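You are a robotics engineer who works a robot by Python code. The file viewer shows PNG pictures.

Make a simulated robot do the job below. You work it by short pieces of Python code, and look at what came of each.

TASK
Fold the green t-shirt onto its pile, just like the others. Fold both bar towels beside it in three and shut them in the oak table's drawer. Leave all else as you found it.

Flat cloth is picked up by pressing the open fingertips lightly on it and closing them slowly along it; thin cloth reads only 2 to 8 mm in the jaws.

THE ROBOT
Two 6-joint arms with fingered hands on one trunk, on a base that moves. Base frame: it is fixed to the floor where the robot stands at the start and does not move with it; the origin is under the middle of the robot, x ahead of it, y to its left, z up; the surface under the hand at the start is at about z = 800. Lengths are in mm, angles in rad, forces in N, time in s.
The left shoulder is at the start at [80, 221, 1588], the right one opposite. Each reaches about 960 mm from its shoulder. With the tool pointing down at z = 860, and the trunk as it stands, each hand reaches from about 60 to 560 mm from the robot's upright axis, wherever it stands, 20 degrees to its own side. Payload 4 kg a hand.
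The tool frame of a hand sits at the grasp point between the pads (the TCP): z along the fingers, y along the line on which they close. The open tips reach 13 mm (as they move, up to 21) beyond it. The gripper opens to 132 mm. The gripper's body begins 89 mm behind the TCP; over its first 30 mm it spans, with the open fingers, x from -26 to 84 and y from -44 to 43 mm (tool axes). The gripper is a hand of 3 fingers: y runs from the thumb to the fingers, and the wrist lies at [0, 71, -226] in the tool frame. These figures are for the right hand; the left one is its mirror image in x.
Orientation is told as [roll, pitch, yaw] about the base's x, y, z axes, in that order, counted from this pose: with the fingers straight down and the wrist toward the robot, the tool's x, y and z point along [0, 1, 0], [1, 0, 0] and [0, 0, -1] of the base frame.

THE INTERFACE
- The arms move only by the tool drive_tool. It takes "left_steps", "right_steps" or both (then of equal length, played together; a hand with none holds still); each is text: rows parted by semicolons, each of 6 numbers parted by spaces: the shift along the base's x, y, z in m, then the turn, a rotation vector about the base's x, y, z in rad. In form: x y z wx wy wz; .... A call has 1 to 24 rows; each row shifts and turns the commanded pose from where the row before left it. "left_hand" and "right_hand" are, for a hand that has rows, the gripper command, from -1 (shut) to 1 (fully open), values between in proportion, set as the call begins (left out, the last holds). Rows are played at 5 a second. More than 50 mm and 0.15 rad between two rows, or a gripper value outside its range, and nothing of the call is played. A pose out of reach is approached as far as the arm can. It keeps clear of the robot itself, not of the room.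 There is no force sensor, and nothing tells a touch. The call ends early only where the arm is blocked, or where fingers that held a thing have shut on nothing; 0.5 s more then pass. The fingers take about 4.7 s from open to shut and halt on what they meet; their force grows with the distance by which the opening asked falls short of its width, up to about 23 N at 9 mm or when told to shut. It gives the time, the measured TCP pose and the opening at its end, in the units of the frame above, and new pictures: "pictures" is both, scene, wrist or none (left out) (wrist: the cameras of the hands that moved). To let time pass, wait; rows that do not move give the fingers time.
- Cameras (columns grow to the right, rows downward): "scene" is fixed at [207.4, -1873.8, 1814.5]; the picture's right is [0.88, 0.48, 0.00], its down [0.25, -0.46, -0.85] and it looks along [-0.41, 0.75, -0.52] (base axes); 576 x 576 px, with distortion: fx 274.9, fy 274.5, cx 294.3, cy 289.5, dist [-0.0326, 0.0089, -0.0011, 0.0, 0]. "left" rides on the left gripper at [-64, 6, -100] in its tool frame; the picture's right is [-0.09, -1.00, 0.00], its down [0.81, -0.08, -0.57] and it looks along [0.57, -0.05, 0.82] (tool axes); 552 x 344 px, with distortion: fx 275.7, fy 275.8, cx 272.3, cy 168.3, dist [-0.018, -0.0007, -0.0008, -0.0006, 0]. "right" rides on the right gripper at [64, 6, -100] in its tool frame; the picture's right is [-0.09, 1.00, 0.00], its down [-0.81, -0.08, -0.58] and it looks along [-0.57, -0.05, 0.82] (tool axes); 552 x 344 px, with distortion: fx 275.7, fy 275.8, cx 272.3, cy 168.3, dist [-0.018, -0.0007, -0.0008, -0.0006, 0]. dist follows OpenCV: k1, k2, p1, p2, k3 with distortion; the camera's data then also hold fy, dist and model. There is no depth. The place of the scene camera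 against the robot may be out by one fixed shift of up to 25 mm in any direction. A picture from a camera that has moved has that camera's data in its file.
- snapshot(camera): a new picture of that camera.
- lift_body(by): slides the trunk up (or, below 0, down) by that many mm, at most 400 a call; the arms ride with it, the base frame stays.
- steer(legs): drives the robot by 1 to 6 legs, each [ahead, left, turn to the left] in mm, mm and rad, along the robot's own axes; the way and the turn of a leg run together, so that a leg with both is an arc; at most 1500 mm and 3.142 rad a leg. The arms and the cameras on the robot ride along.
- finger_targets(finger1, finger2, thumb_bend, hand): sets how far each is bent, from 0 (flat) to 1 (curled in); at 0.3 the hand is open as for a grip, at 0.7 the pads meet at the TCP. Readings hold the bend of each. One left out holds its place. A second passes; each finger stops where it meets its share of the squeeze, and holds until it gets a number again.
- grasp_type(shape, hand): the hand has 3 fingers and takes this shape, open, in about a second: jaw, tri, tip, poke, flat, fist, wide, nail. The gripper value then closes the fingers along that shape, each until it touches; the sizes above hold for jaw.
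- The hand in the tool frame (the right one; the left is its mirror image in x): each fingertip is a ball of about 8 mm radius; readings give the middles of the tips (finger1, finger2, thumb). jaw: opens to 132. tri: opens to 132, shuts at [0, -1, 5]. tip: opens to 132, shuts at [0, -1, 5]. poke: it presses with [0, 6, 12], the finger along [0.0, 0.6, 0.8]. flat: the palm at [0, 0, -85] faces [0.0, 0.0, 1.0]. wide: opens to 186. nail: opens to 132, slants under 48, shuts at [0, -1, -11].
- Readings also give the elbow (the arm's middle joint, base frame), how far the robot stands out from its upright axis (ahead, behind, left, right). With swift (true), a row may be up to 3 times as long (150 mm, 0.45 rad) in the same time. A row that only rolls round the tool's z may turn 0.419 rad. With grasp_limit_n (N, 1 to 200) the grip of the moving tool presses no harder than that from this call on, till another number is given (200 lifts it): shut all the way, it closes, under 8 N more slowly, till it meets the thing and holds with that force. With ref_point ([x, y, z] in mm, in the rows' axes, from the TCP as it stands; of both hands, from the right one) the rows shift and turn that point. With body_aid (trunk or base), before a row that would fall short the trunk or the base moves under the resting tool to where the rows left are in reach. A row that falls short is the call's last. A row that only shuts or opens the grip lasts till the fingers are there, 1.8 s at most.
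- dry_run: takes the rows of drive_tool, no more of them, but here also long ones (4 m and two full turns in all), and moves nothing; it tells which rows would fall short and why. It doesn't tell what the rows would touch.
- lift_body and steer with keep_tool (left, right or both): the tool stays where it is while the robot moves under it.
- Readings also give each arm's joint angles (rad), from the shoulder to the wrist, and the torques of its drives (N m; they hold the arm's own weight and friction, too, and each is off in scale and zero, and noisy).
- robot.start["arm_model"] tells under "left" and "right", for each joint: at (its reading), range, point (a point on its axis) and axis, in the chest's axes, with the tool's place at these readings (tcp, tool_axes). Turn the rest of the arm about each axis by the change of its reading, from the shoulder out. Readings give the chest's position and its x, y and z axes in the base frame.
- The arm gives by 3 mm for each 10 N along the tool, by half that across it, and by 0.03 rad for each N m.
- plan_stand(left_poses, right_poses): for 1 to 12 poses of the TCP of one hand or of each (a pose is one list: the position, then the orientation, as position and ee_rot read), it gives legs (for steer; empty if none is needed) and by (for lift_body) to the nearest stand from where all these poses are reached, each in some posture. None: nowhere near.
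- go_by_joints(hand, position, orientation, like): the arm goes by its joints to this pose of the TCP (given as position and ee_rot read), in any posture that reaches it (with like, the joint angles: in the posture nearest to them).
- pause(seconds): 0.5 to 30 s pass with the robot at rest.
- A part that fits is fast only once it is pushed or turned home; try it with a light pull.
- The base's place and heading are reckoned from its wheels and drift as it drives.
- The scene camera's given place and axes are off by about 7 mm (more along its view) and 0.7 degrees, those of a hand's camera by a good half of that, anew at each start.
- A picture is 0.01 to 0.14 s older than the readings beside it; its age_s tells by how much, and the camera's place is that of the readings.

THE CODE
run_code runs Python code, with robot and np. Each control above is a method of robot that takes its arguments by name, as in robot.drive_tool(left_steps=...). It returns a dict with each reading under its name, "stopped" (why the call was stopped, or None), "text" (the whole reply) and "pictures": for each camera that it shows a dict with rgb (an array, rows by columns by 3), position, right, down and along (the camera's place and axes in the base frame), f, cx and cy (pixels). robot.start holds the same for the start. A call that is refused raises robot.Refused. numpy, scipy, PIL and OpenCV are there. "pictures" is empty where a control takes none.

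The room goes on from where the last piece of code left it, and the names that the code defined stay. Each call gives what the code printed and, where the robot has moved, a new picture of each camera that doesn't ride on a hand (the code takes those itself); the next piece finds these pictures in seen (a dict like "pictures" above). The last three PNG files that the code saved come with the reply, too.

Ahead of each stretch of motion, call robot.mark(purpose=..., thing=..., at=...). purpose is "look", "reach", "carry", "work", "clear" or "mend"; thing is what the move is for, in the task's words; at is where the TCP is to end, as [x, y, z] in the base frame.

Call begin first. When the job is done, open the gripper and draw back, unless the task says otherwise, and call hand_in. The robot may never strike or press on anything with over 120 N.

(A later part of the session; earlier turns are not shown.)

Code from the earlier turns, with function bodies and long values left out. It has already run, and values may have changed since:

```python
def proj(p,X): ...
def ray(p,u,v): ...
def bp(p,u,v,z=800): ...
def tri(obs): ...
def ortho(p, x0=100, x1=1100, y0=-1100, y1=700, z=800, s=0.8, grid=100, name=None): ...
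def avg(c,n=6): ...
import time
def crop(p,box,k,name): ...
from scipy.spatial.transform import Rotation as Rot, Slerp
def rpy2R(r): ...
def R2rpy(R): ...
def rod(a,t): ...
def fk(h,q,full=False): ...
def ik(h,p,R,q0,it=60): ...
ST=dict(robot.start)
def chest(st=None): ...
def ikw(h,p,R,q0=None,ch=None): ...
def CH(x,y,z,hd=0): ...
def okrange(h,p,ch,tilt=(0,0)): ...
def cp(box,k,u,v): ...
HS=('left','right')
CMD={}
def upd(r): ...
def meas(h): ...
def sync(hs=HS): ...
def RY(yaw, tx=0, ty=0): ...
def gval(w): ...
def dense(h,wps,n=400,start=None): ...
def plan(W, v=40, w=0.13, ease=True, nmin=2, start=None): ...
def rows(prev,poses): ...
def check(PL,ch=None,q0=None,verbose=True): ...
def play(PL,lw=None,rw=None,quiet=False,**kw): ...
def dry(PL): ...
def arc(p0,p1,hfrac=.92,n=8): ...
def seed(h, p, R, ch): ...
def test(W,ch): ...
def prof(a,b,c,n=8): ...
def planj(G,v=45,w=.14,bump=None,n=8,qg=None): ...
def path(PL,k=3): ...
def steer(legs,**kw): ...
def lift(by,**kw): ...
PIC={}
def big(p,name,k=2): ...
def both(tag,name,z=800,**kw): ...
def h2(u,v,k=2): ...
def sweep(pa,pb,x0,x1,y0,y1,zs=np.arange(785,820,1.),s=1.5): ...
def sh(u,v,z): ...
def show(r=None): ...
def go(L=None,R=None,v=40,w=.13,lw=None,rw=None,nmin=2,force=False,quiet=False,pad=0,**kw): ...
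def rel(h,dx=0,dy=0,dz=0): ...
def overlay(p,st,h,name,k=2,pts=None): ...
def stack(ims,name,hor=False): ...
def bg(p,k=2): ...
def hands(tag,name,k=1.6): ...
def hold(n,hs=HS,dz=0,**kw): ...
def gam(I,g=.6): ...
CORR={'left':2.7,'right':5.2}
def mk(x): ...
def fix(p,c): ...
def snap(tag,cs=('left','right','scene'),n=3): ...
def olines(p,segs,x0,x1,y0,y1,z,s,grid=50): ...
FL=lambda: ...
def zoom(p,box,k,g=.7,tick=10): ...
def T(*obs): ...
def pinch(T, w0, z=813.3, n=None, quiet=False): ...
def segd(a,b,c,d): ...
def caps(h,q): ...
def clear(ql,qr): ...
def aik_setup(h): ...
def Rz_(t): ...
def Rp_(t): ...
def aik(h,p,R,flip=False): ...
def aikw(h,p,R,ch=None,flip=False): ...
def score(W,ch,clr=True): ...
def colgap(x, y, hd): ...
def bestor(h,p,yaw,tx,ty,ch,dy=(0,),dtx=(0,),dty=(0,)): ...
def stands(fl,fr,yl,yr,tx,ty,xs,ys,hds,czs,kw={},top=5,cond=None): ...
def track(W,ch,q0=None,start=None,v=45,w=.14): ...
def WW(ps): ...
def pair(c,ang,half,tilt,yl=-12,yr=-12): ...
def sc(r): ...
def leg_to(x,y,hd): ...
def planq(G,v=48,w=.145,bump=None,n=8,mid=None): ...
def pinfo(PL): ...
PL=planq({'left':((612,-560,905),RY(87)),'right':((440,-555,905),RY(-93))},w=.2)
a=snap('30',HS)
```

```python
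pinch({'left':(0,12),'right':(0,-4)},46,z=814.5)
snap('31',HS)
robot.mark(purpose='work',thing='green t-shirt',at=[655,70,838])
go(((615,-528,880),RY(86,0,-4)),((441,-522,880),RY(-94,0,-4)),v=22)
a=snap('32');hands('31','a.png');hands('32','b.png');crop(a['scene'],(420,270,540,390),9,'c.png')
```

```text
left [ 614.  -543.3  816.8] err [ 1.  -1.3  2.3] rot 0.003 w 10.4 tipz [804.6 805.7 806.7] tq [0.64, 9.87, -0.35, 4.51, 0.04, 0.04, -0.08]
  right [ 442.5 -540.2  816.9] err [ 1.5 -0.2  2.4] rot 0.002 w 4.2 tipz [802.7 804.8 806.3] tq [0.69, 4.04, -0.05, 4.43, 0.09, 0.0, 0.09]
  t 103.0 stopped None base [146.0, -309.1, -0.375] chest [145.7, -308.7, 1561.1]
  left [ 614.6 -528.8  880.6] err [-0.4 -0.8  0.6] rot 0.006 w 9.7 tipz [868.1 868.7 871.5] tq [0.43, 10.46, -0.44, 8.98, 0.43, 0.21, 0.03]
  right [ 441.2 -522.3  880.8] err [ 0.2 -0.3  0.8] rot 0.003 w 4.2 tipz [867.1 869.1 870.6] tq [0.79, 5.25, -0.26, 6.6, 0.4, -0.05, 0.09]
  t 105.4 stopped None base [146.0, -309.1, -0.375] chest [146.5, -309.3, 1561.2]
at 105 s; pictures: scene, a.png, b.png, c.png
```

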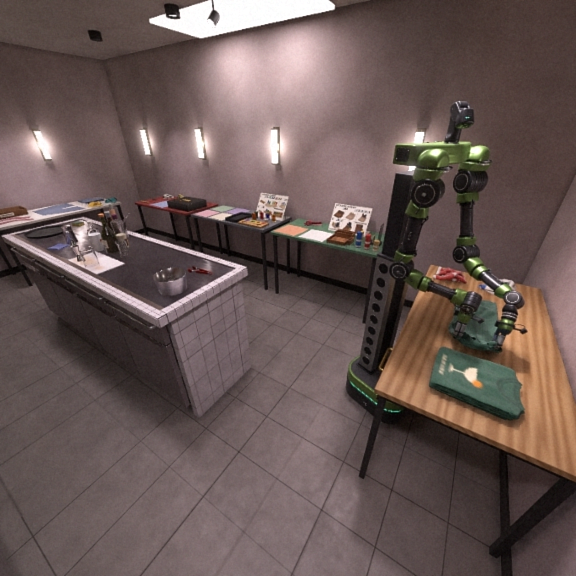

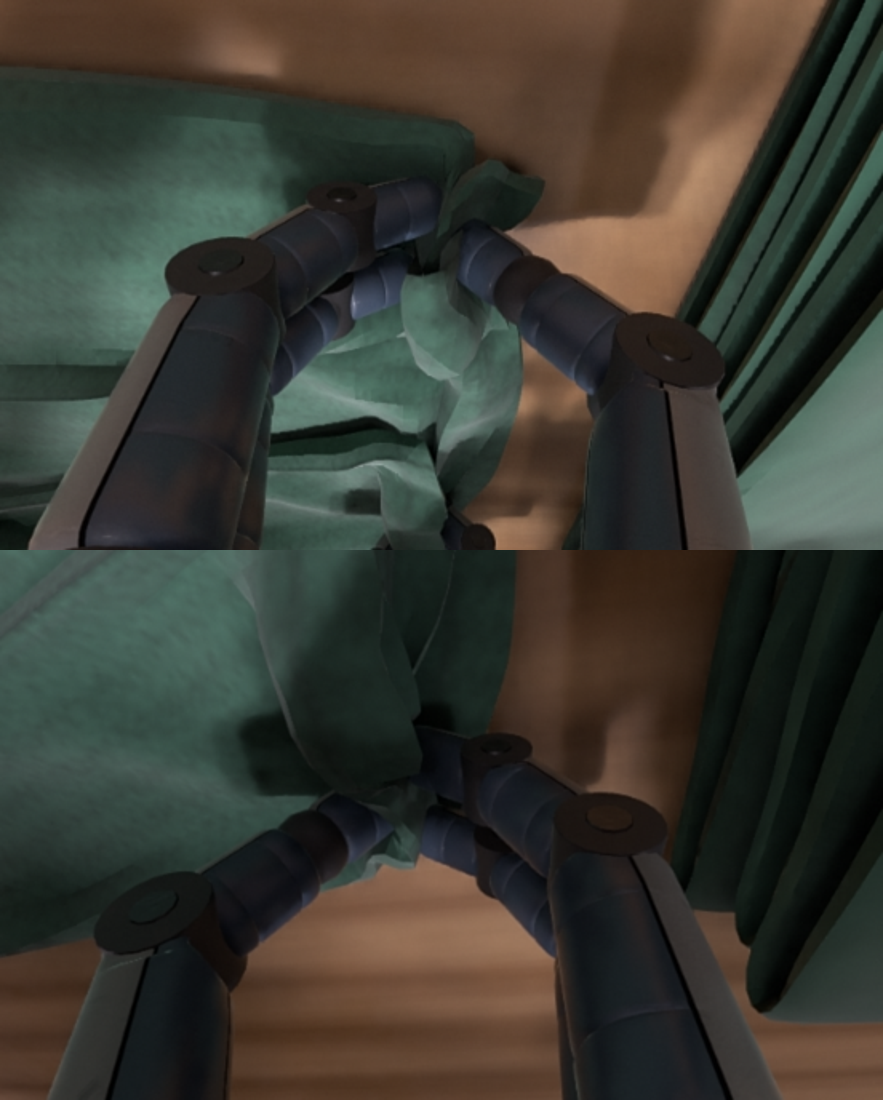

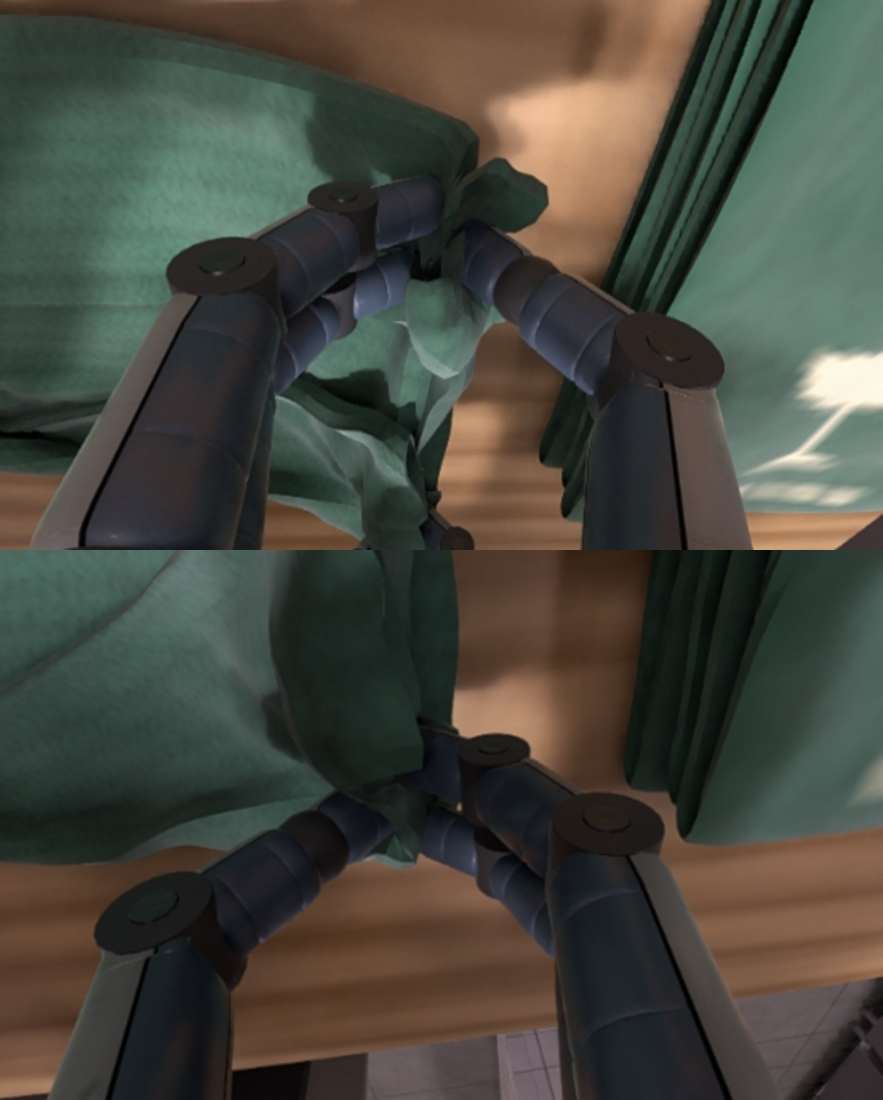

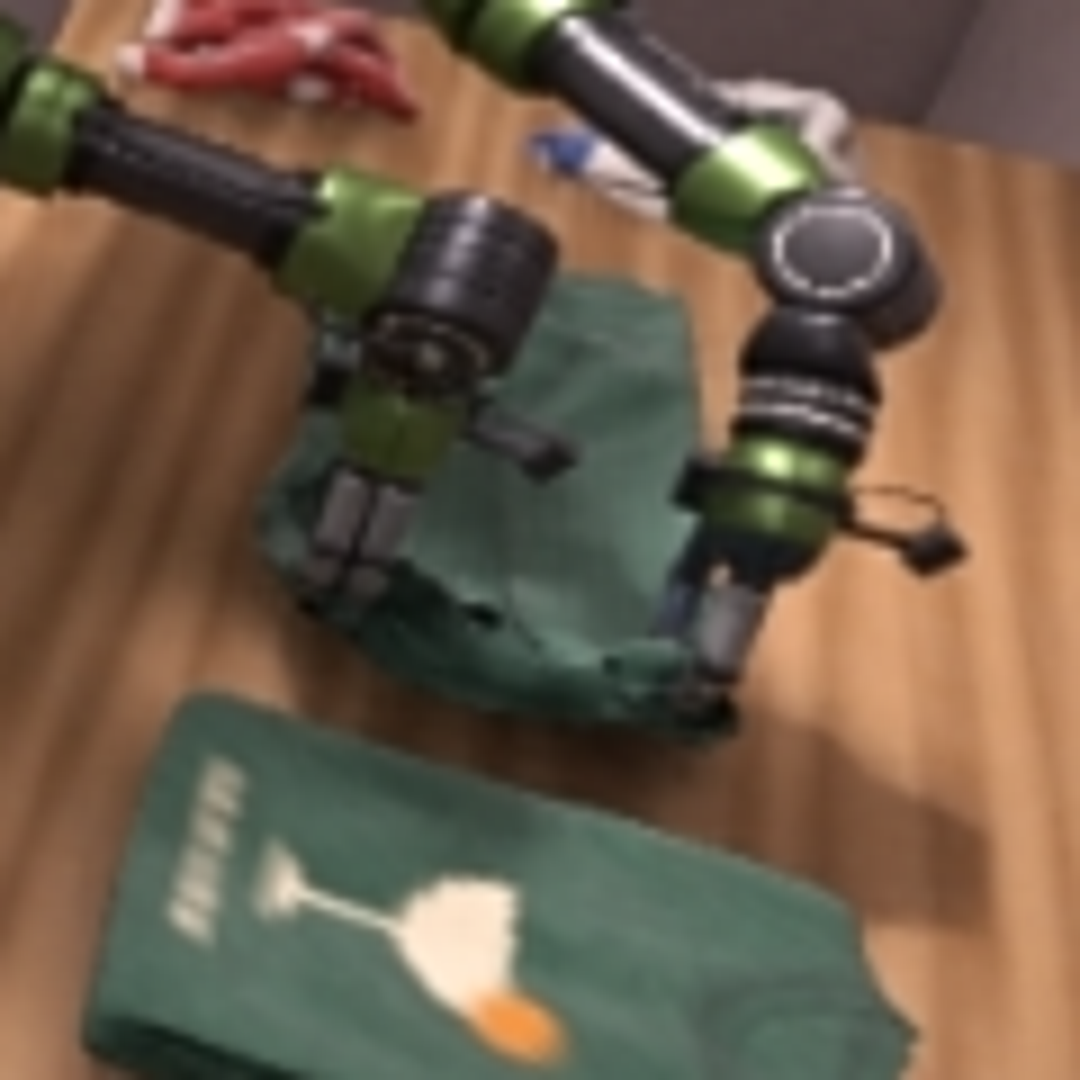

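```python
stack([olines(PIC[t]['scene'],FL(),350,750,-650,200,805,1.5) for t in ('28','32')],'a.png')
```

```text
at 105 s; pictures: a.png
```

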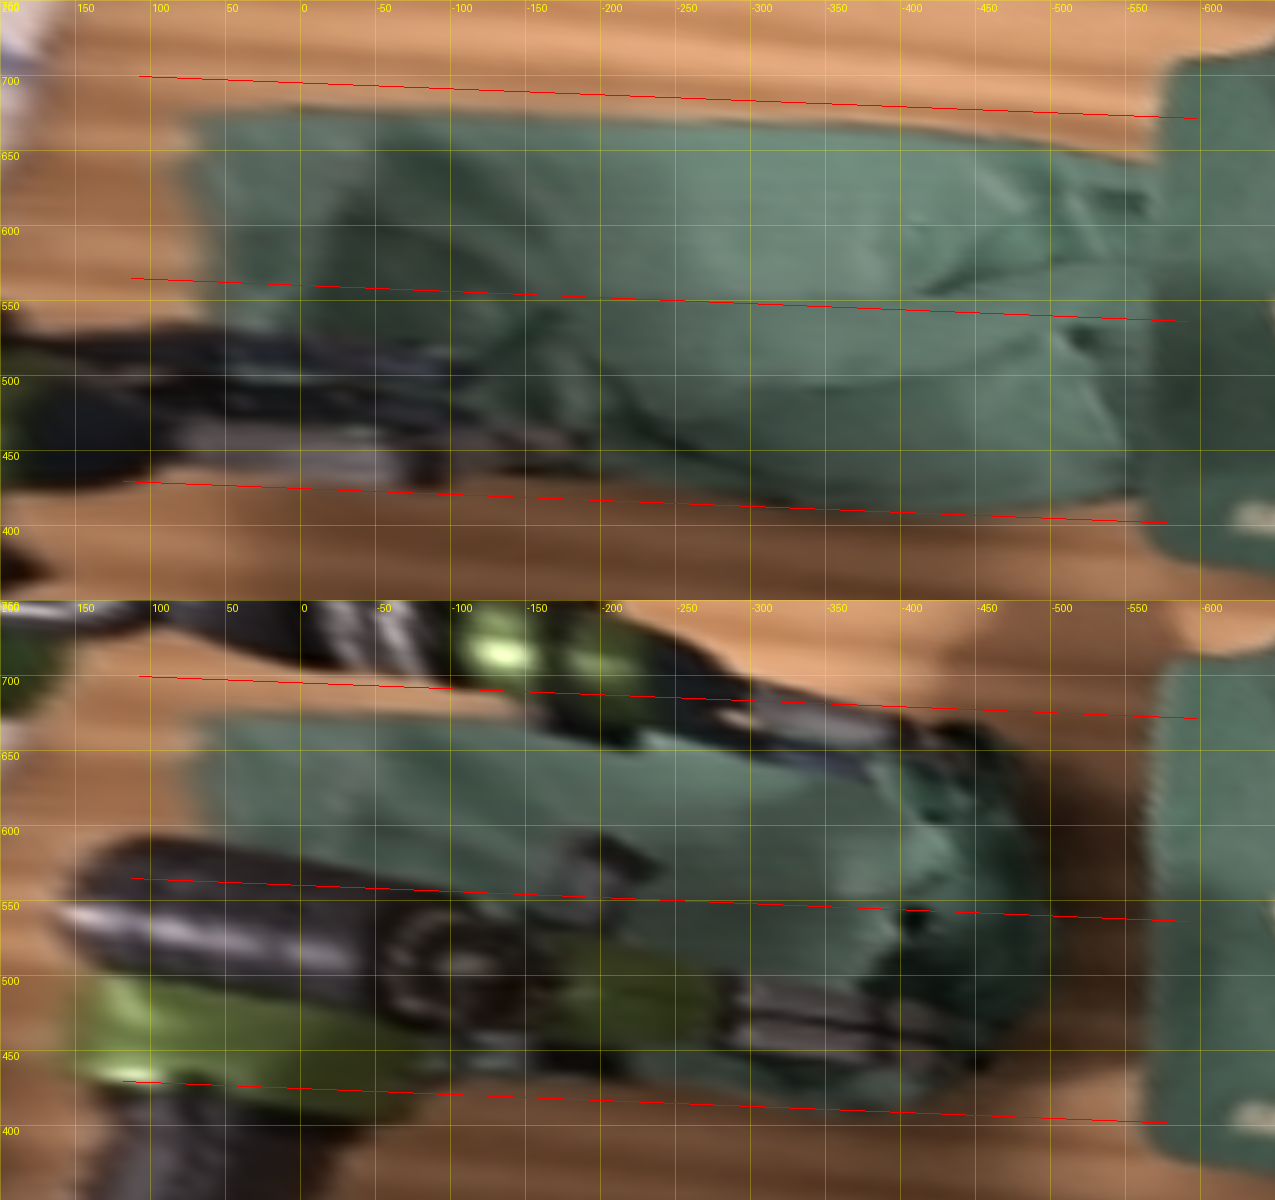

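```python
L=[((618,-500,945),RY(87,0,-12)),((622,-445,1008),RY(87,0,-20))];R_=[((444,-492,945),RY(-93,0,-12)),((448,-437,1008),RY(-93,0,-20))]
PL=plan({'left':L,'right':R_},v=35);ok,_=check(PL);pinfo(PL)
DN={'left':[((638,-100,1008),RY(87,0,-20)),((642,-35,935),RY(87,0,-30)),((645,-2,845),RY(87,0,-36))],'right':[((464,-92,1008),RY(-93,0,-20)),((468,-25,935),RY(-93,0,-30)),((472,10,845),RY(-93,0,-36))]}
r=track(DN,CH(162,36,1561,-.375));print(r[:4])
if ok and r[0]>.05 and r[2]>20:
    play(PL);steer([leg_to(162,36,np.degrees(-.375))])
    a=snap('33');hands('33','a.png');crop(a['scene'],(400,220,560,390),7,'c.png')
```

```text
left rows 6 worst 0.0mm 0.000rad @1 maxstep 0.15 margin 0.74 (5, 5) q [-0.11 -0.03  0.    1.74  0.96 -1.27  1.91]
  right rows 6 worst 0.0mm 0.000rad @2 maxstep 0.12 margin 0.32 (5, 5) q [-0.73 -0.13  0.    1.98  0.32 -1.69  2.04]
clear 45 lowest body {'left': 942, 'right': 942} tcp zmin {'left': 895, 'right': 895} xmax {'left': 622, 'right': 448}
(0.4, 0.24, 35, ('right', 0, [-0.86, -0.1, 0.0, 1.87, 0.23, -1.61, 2.13]))
  left [ 622.4 -446.  1007.9] err [ 0.4 -1.  -0.1] rot 0.002 w 9.5 tipz [ 994.9  993.5 1002.5] tq [1.03, 7.2, -0.25, 9.6, 0.78, 0.08, 0.06]
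  right [ 449.  -437.3 1008.5] err [ 1.  -0.3  0.5] rot 0.002 w 4.2 tipz [996.4 998.  995.4] tq [0.88, 6.36, -0.09, 7.36, 0.23, 0.08, 0.09]
  t 107.2 stopped None base [146.0, -309.1, -0.375] chest [146.5, -309.0, 1561.2]
  left [ 637.3 -107.  1007.4] err [0. 0. 0.] rot 0.000 w 9.5 tipz [ 994.4  993.  1001.9] tq [1.22, 6.39, -0.4, 10.03, 0.92, 0.04, 0.04]
  right [ 463.6  -98.8 1007.8] err [0. 0. 0.] rot 0.000 w 4.2 tipz [995.7 997.3 994.8] tq [0.08, 6.51, 0.06, 7.36, 0.13, 0.16, 0.14]
  t 109.8 stopped None base [156.0, 33.9, -0.369] chest [160.7, 27.6, 1561.2]
at 111 s; pictures: scene, a.png, c.png
```

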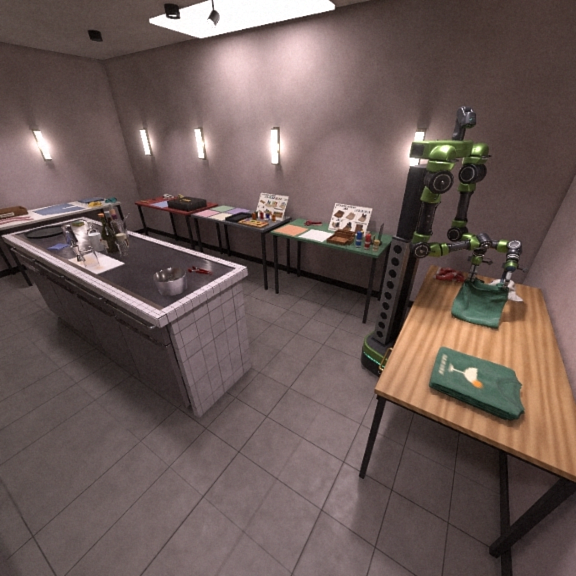

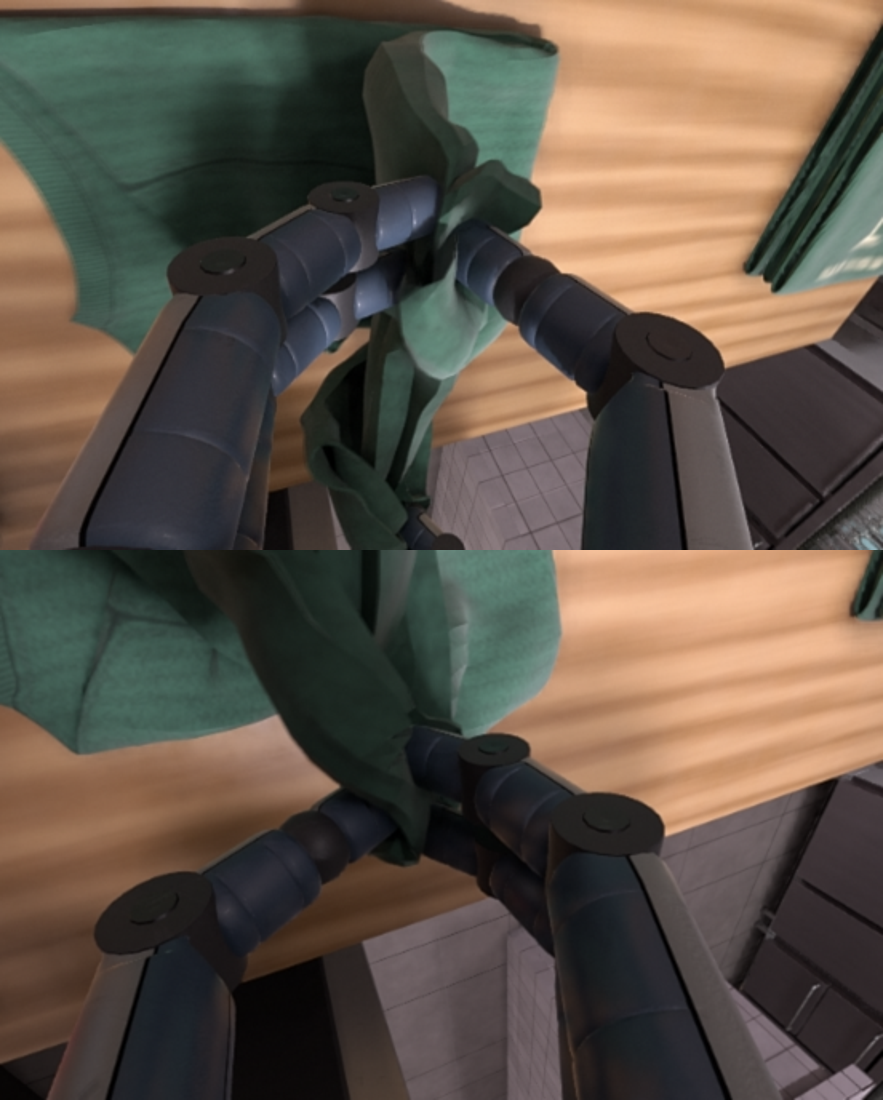

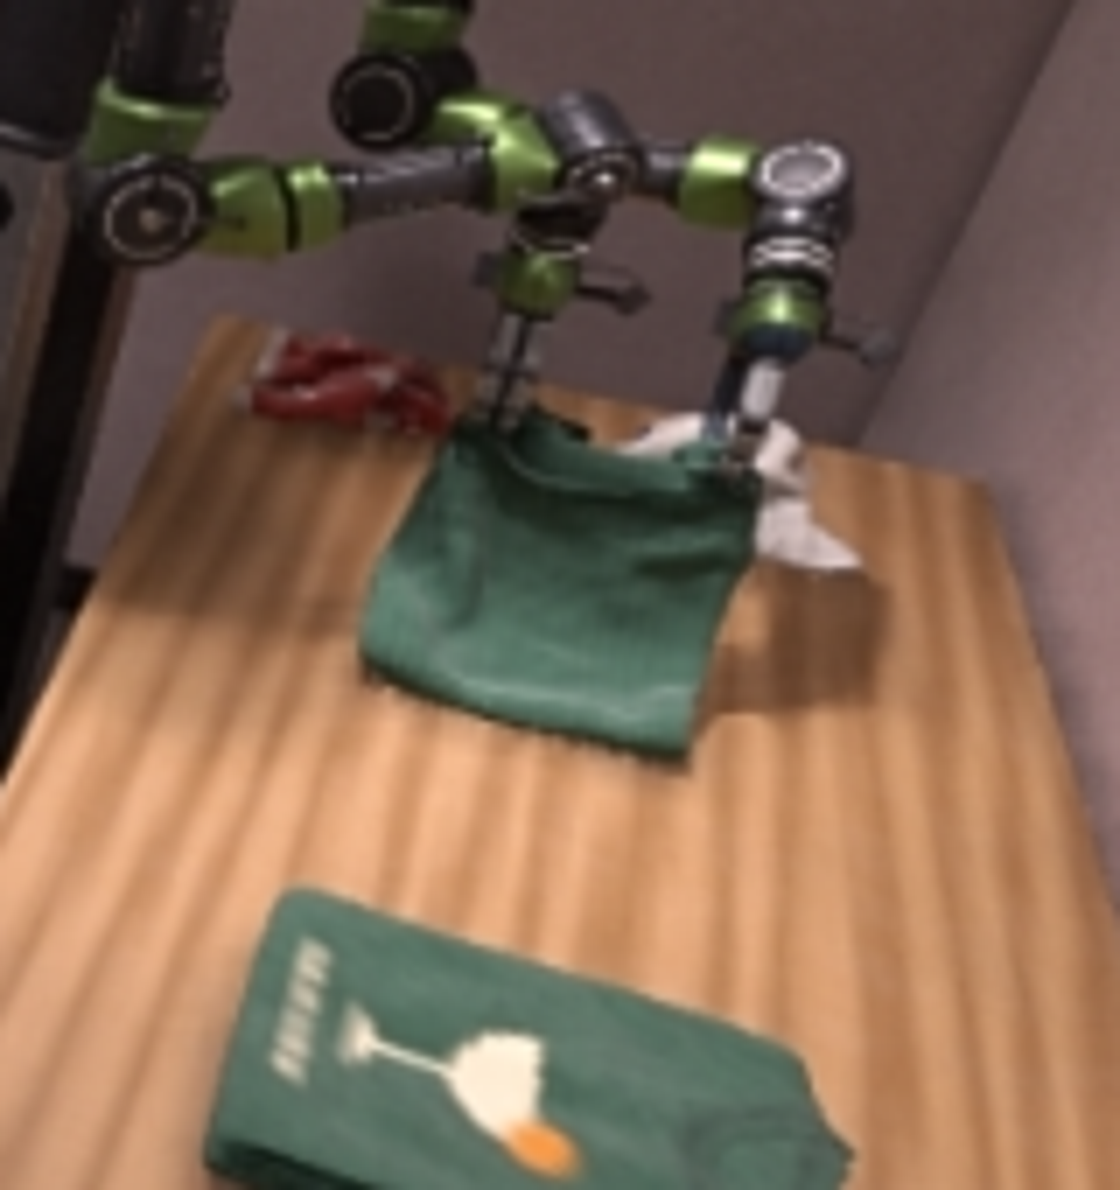

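```python
r=robot.snapshot(camera='left');print([k for k in r.keys()]);print(r.get('left_position'),r.get('chest position'))
if 'left_position' in r: upd(r);sync()
a=snap('33')
stack([olines(a['scene'],FL(),350,750,-400,200,808,2),olines(a['left'],FL(),350,750,-400,200,808,2),olines(a['right'],FL(),350,550,-400,200,808,2)],'a.png')
```

```text
['stopped', 'text', 'taken', 'pictures']
None None
at 111 s; pictures: a.png
```

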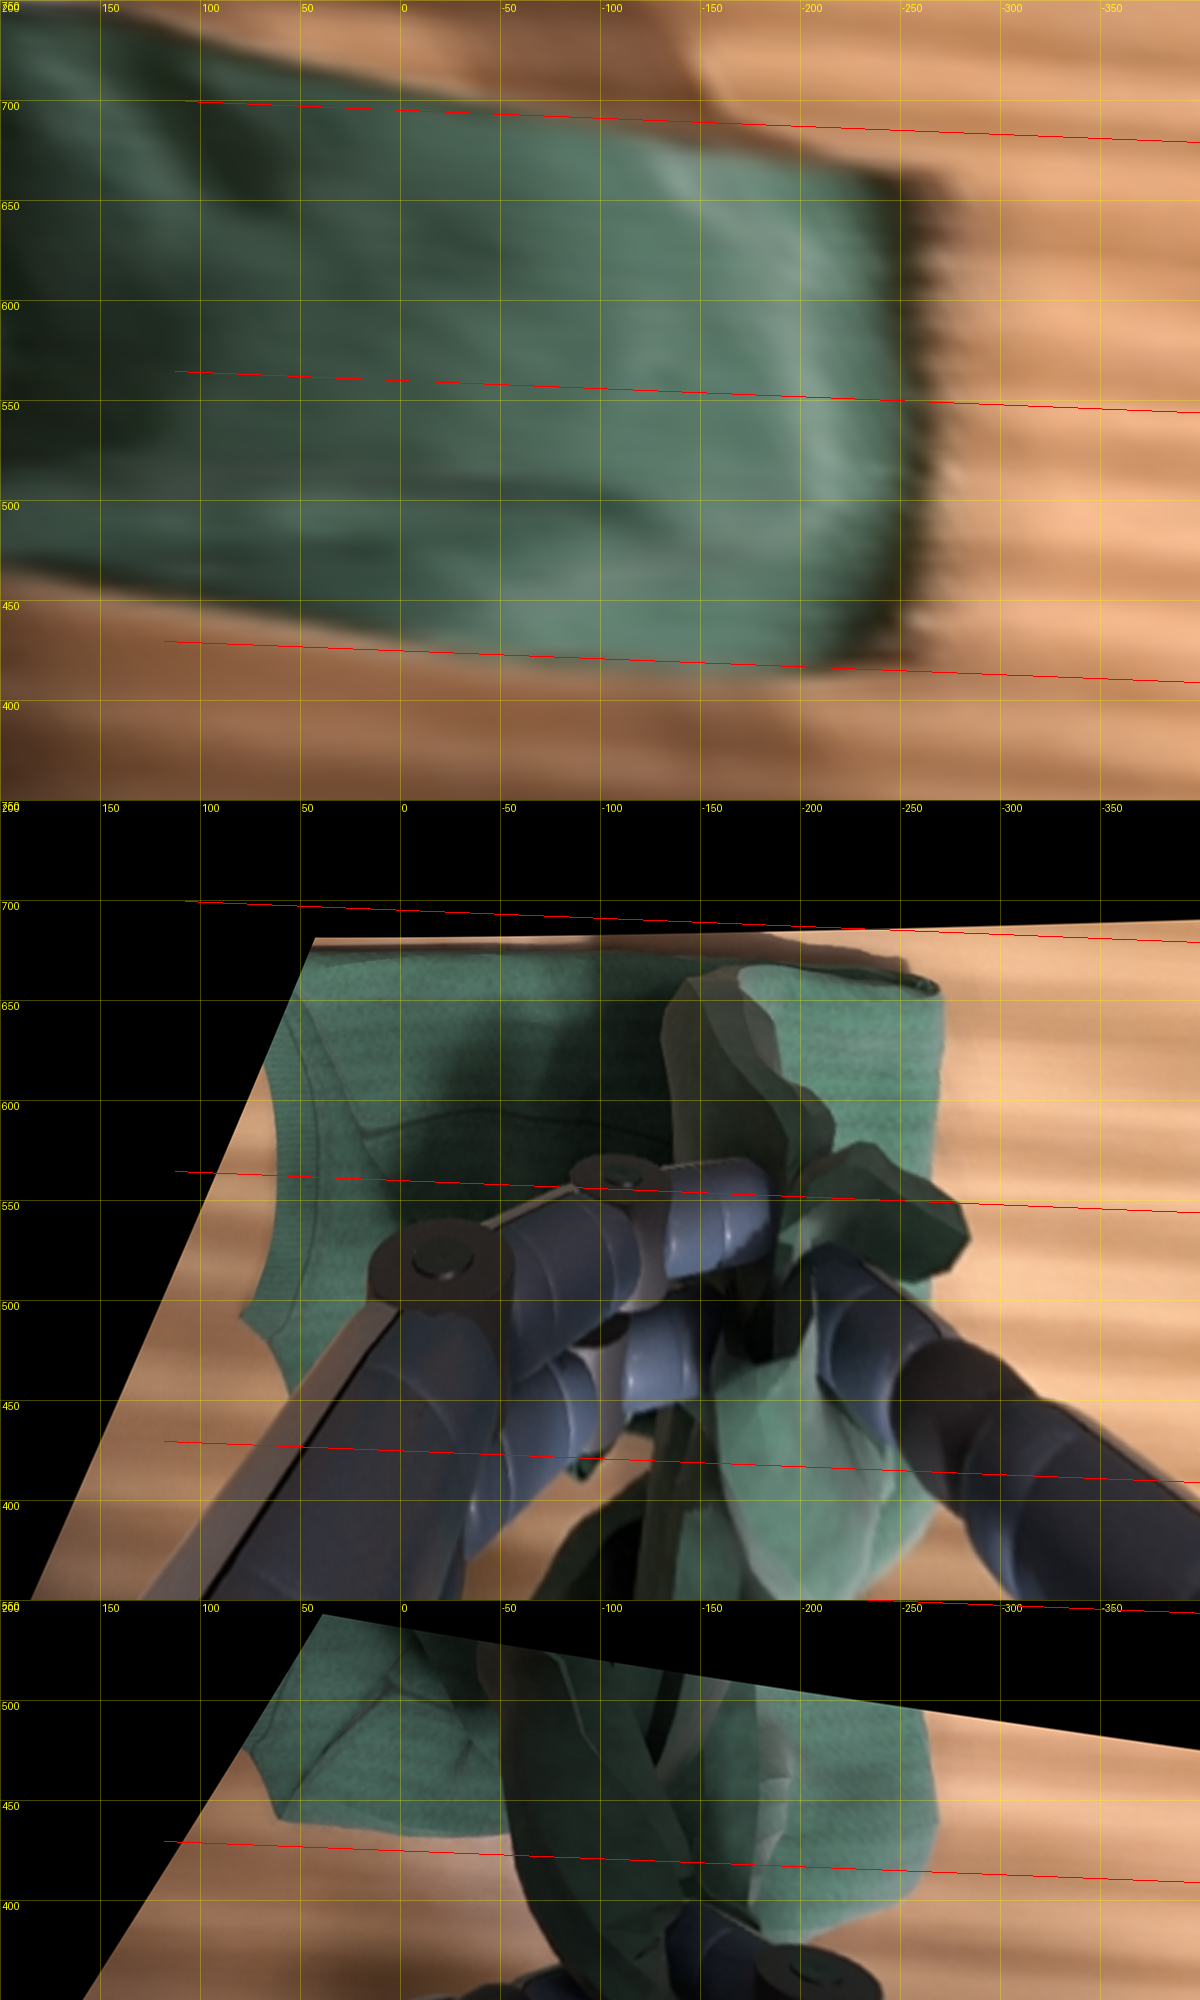

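```python
MOUNT={}
for h in HS:
    acc=[];Rs=[]
    for t in ('0','1','3','4','13','21','29','30'):
        if h not in PIC[t]: continue
        p=PIC[t][h];st=PIC[t]['st'];R=rpy2R(st[h+'_ee_rot']);C=np.array([p['right'],p['down'],p['along']]).T
        acc.append(R.T@(p['position']-CORR[h]*p['right']-np.array(st[h+'_position'])));Rs.append(R.T@C)
    MOUNT[h]=(np.median(acc,0),Rot.from_matrix(np.array(Rs)).mean().as_matrix());print(MOUNT[h][0],np.std(acc,0))
def resync():
    time.sleep(1.0)
    for h in HS:
        p=robot.snapshot(camera=h)['pictures'][h];C=Rot.from_matrix(np.array([p['right'],p['down'],p['along']]).T).as_matrix()
        R=C@MOUNT[h][1].T;P_=p['position']-R@MOUNT[h][0];print(h,'resync',P_-CMD[h][0]);CMD[h]=(P_,R)
resync()
L=[((641,-50,945),RY(87,0,-29)),((645,-10,850),RY(87,0,-36))];R_=[((467,-42,945),RY(-93,0,-29)),((471,-2,850),RY(-93,0,-36))]
go(L,R_,v=28)
a=snap('34');hands('34','a.png');crop(a['scene'],(420,240,540,360),9,'c.png')
stack([olines(a['scene'],FL(),350,750,-400,200,808,2),olines(a['left'],FL(),350,750,-400,200,815,2)],'b.png')
```

```text
[-63.23   5.7  -98.96] [0.92 0.5  0.05]
[ 64.49   6.23 -99.33] [0.36 0.34 0.11]
left resync [1.73 4.92 0.4 ]
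right resync [-0.88  4.63  0.53]
  left [642.6 -12.  849.5] err [-2.4 -2.  -0.5] rot 0.000 w 9.5 tipz [836.3 834.6 847.5] tq [0.32, 6.14, -0.21, 7.87, 1.07, -0.8, -0.06]
  right [471.5  -4.4 849.8] err [ 0.5 -2.4 -0.2] rot 0.001 w 4.4 tipz [839.5 840.7 834.3] tq [0.89, 11.24, 0.19, 6.55, 0.02, -0.08, 0.08]
  t 114.0 stopped None base [156.6, 30.5, -0.365] chest [161.1, 33.6, 1561.2]
at 116 s; pictures: scene, a.png, c.png, b.png
```

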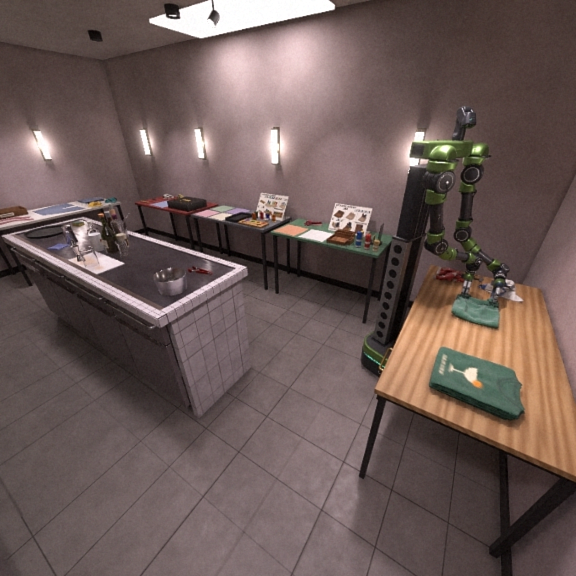

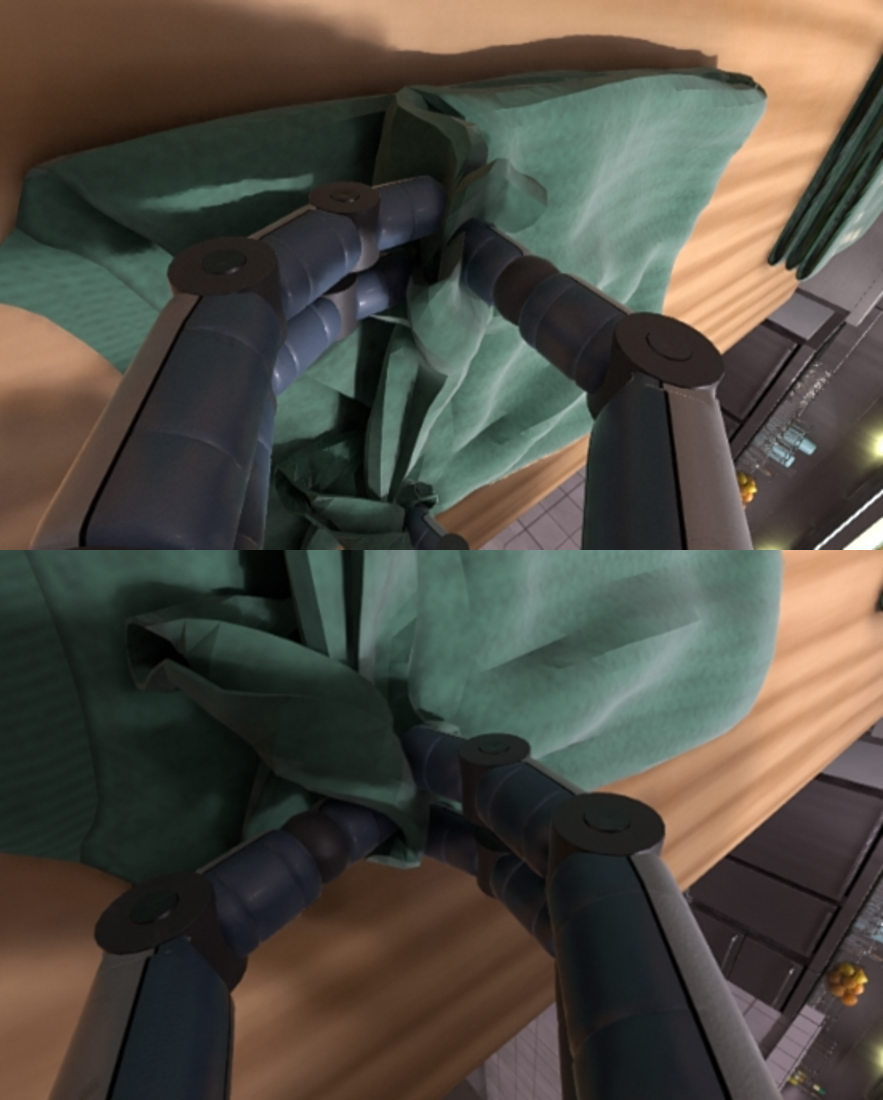

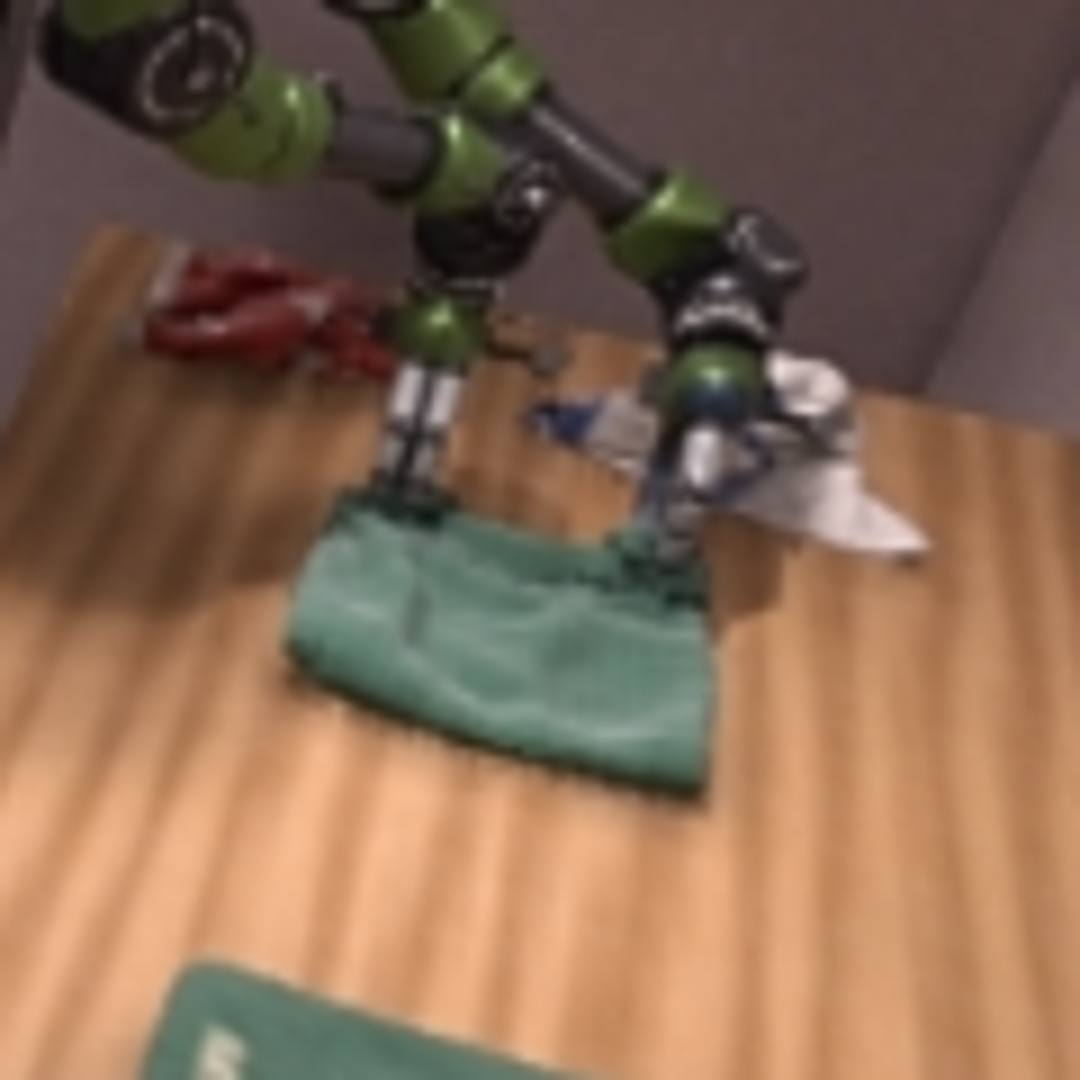

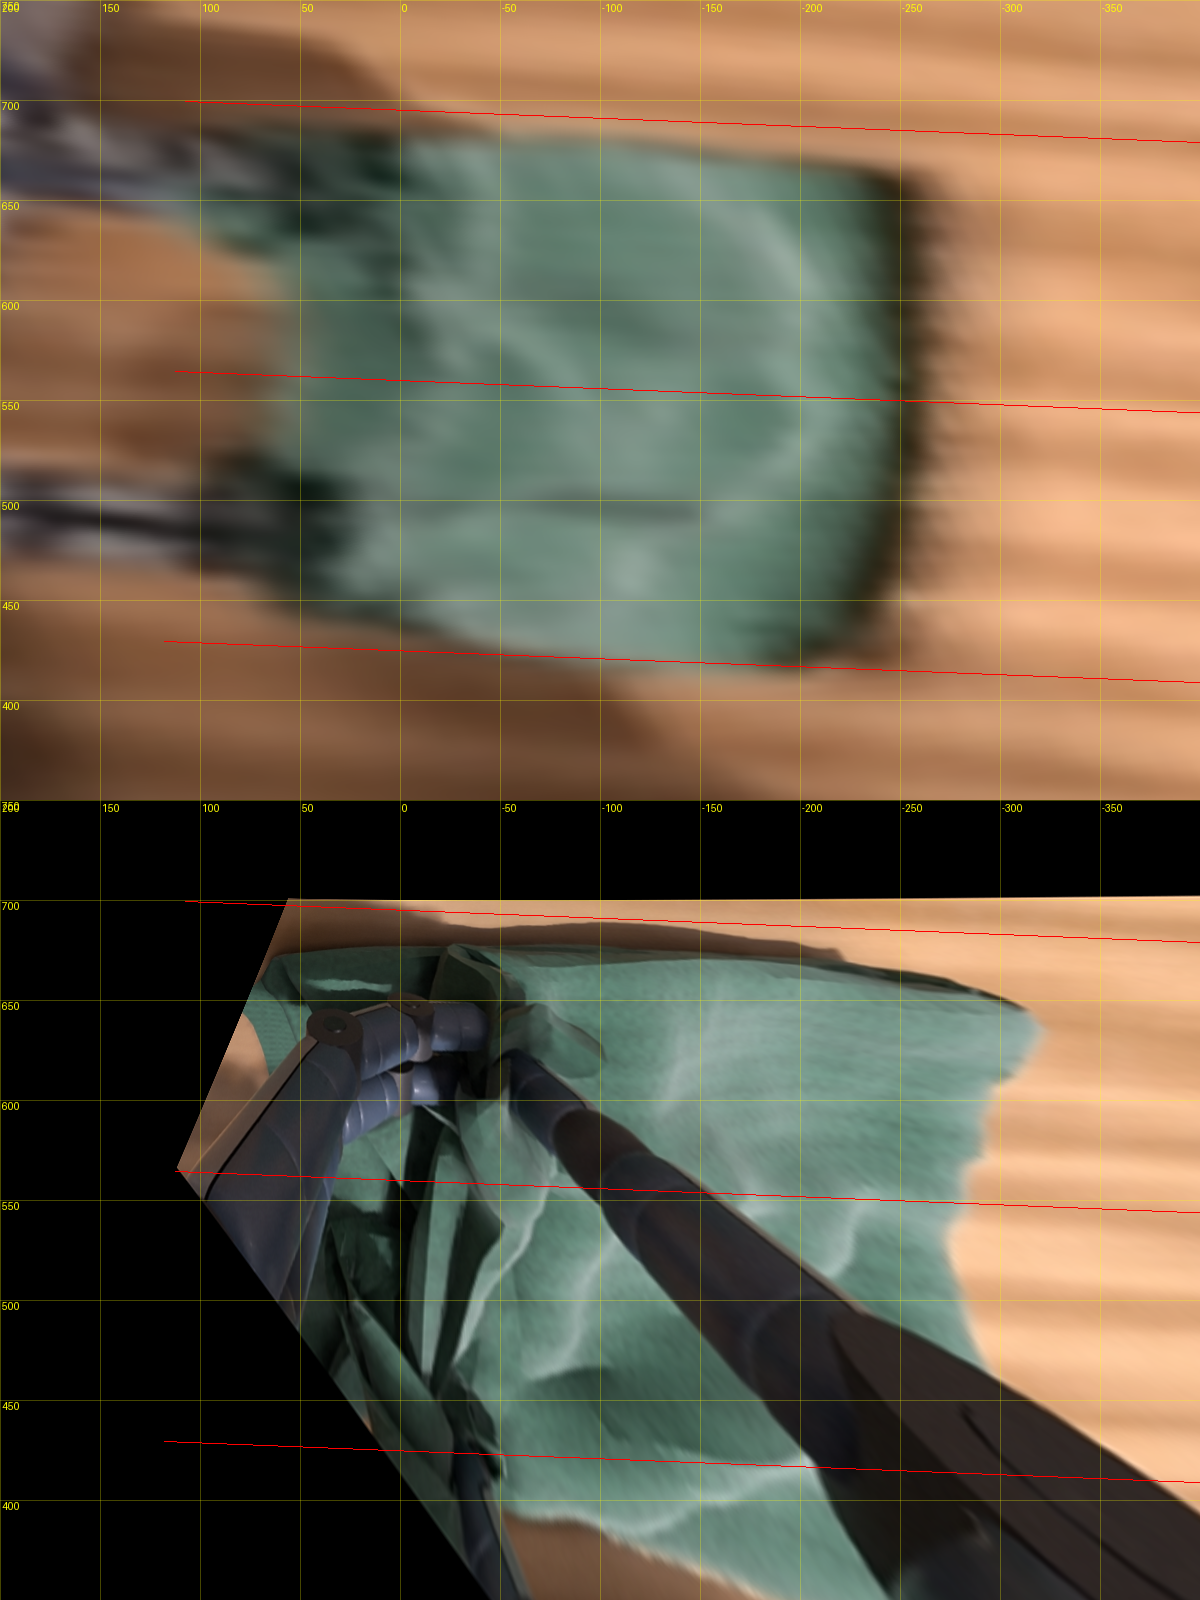

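```python
robot.mark(purpose='clear',thing='green t-shirt',at=[640,60,930])
PL={h:[CMD[h]]*4 for h in HS}
P2=plan({'left':[((646,25,848),RY(87,0,-26)),((648,70,850),RY(87,0,-16)),((645,85,930),RY(87,0,-14))],'right':[((472,30,848),RY(-93,0,-26)),((474,75,850),RY(-93,0,-16)),((465,85,930),RY(-93,0,-14))]},v=22)
for h in HS: PL[h]+=P2[h]
ok,_=check(PL);pinfo(PL)
if ok:
    play(PL,lw=32,rw=30);a=snap('35');hands('35','a.png');crop(a['scene'],(420,240,540,360),9,'c.png')
    stack([olines(a['scene'],FL(),350,750,-400,200,812,2),olines(a['left'],FL(),350,750,-400,200,818,2)],'b.png')
```

```text
left rows 14 worst 0.1mm 0.000rad @0 maxstep 0.10 margin 0.44 (5, 13) q [ 0.36 -0.11  0.    1.64  0.94 -1.57  1.51]
  right rows 14 worst 0.0mm 0.000rad @0 maxstep 0.08 margin 0.69 (6, 0) q [-1.09  0.08  0.    1.53  0.33 -1.29  2.3 ]
clear 32 lowest body {'left': 880, 'right': 880} tcp zmin {'left': 848, 'right': 848} xmax {'left': 648, 'right': 474}
  left [643.   82.6 929.7] err [-2.  -2.4 -0.3] rot 0.006 w 31.6 tipz [910.9 910.4 922.7] tq [1.4, 5.26, -0.33, 8.56, 0.92, -0.4, -0.04]
  right [465.7  82.6 929. ] err [ 0.7 -2.4 -1. ] rot 0.007 w 29.9 tipz [922.1 921.2 910.8] tq [0.36, 11.25, -0.25, 6.69, 0.13, 0.08, 0.15]
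  t 119.9 stopped None base [156.6, 30.5, -0.365] chest [160.8, 33.7, 1561.2]
at 120 s; pictures: scene, a.png, c.png, b.png
```

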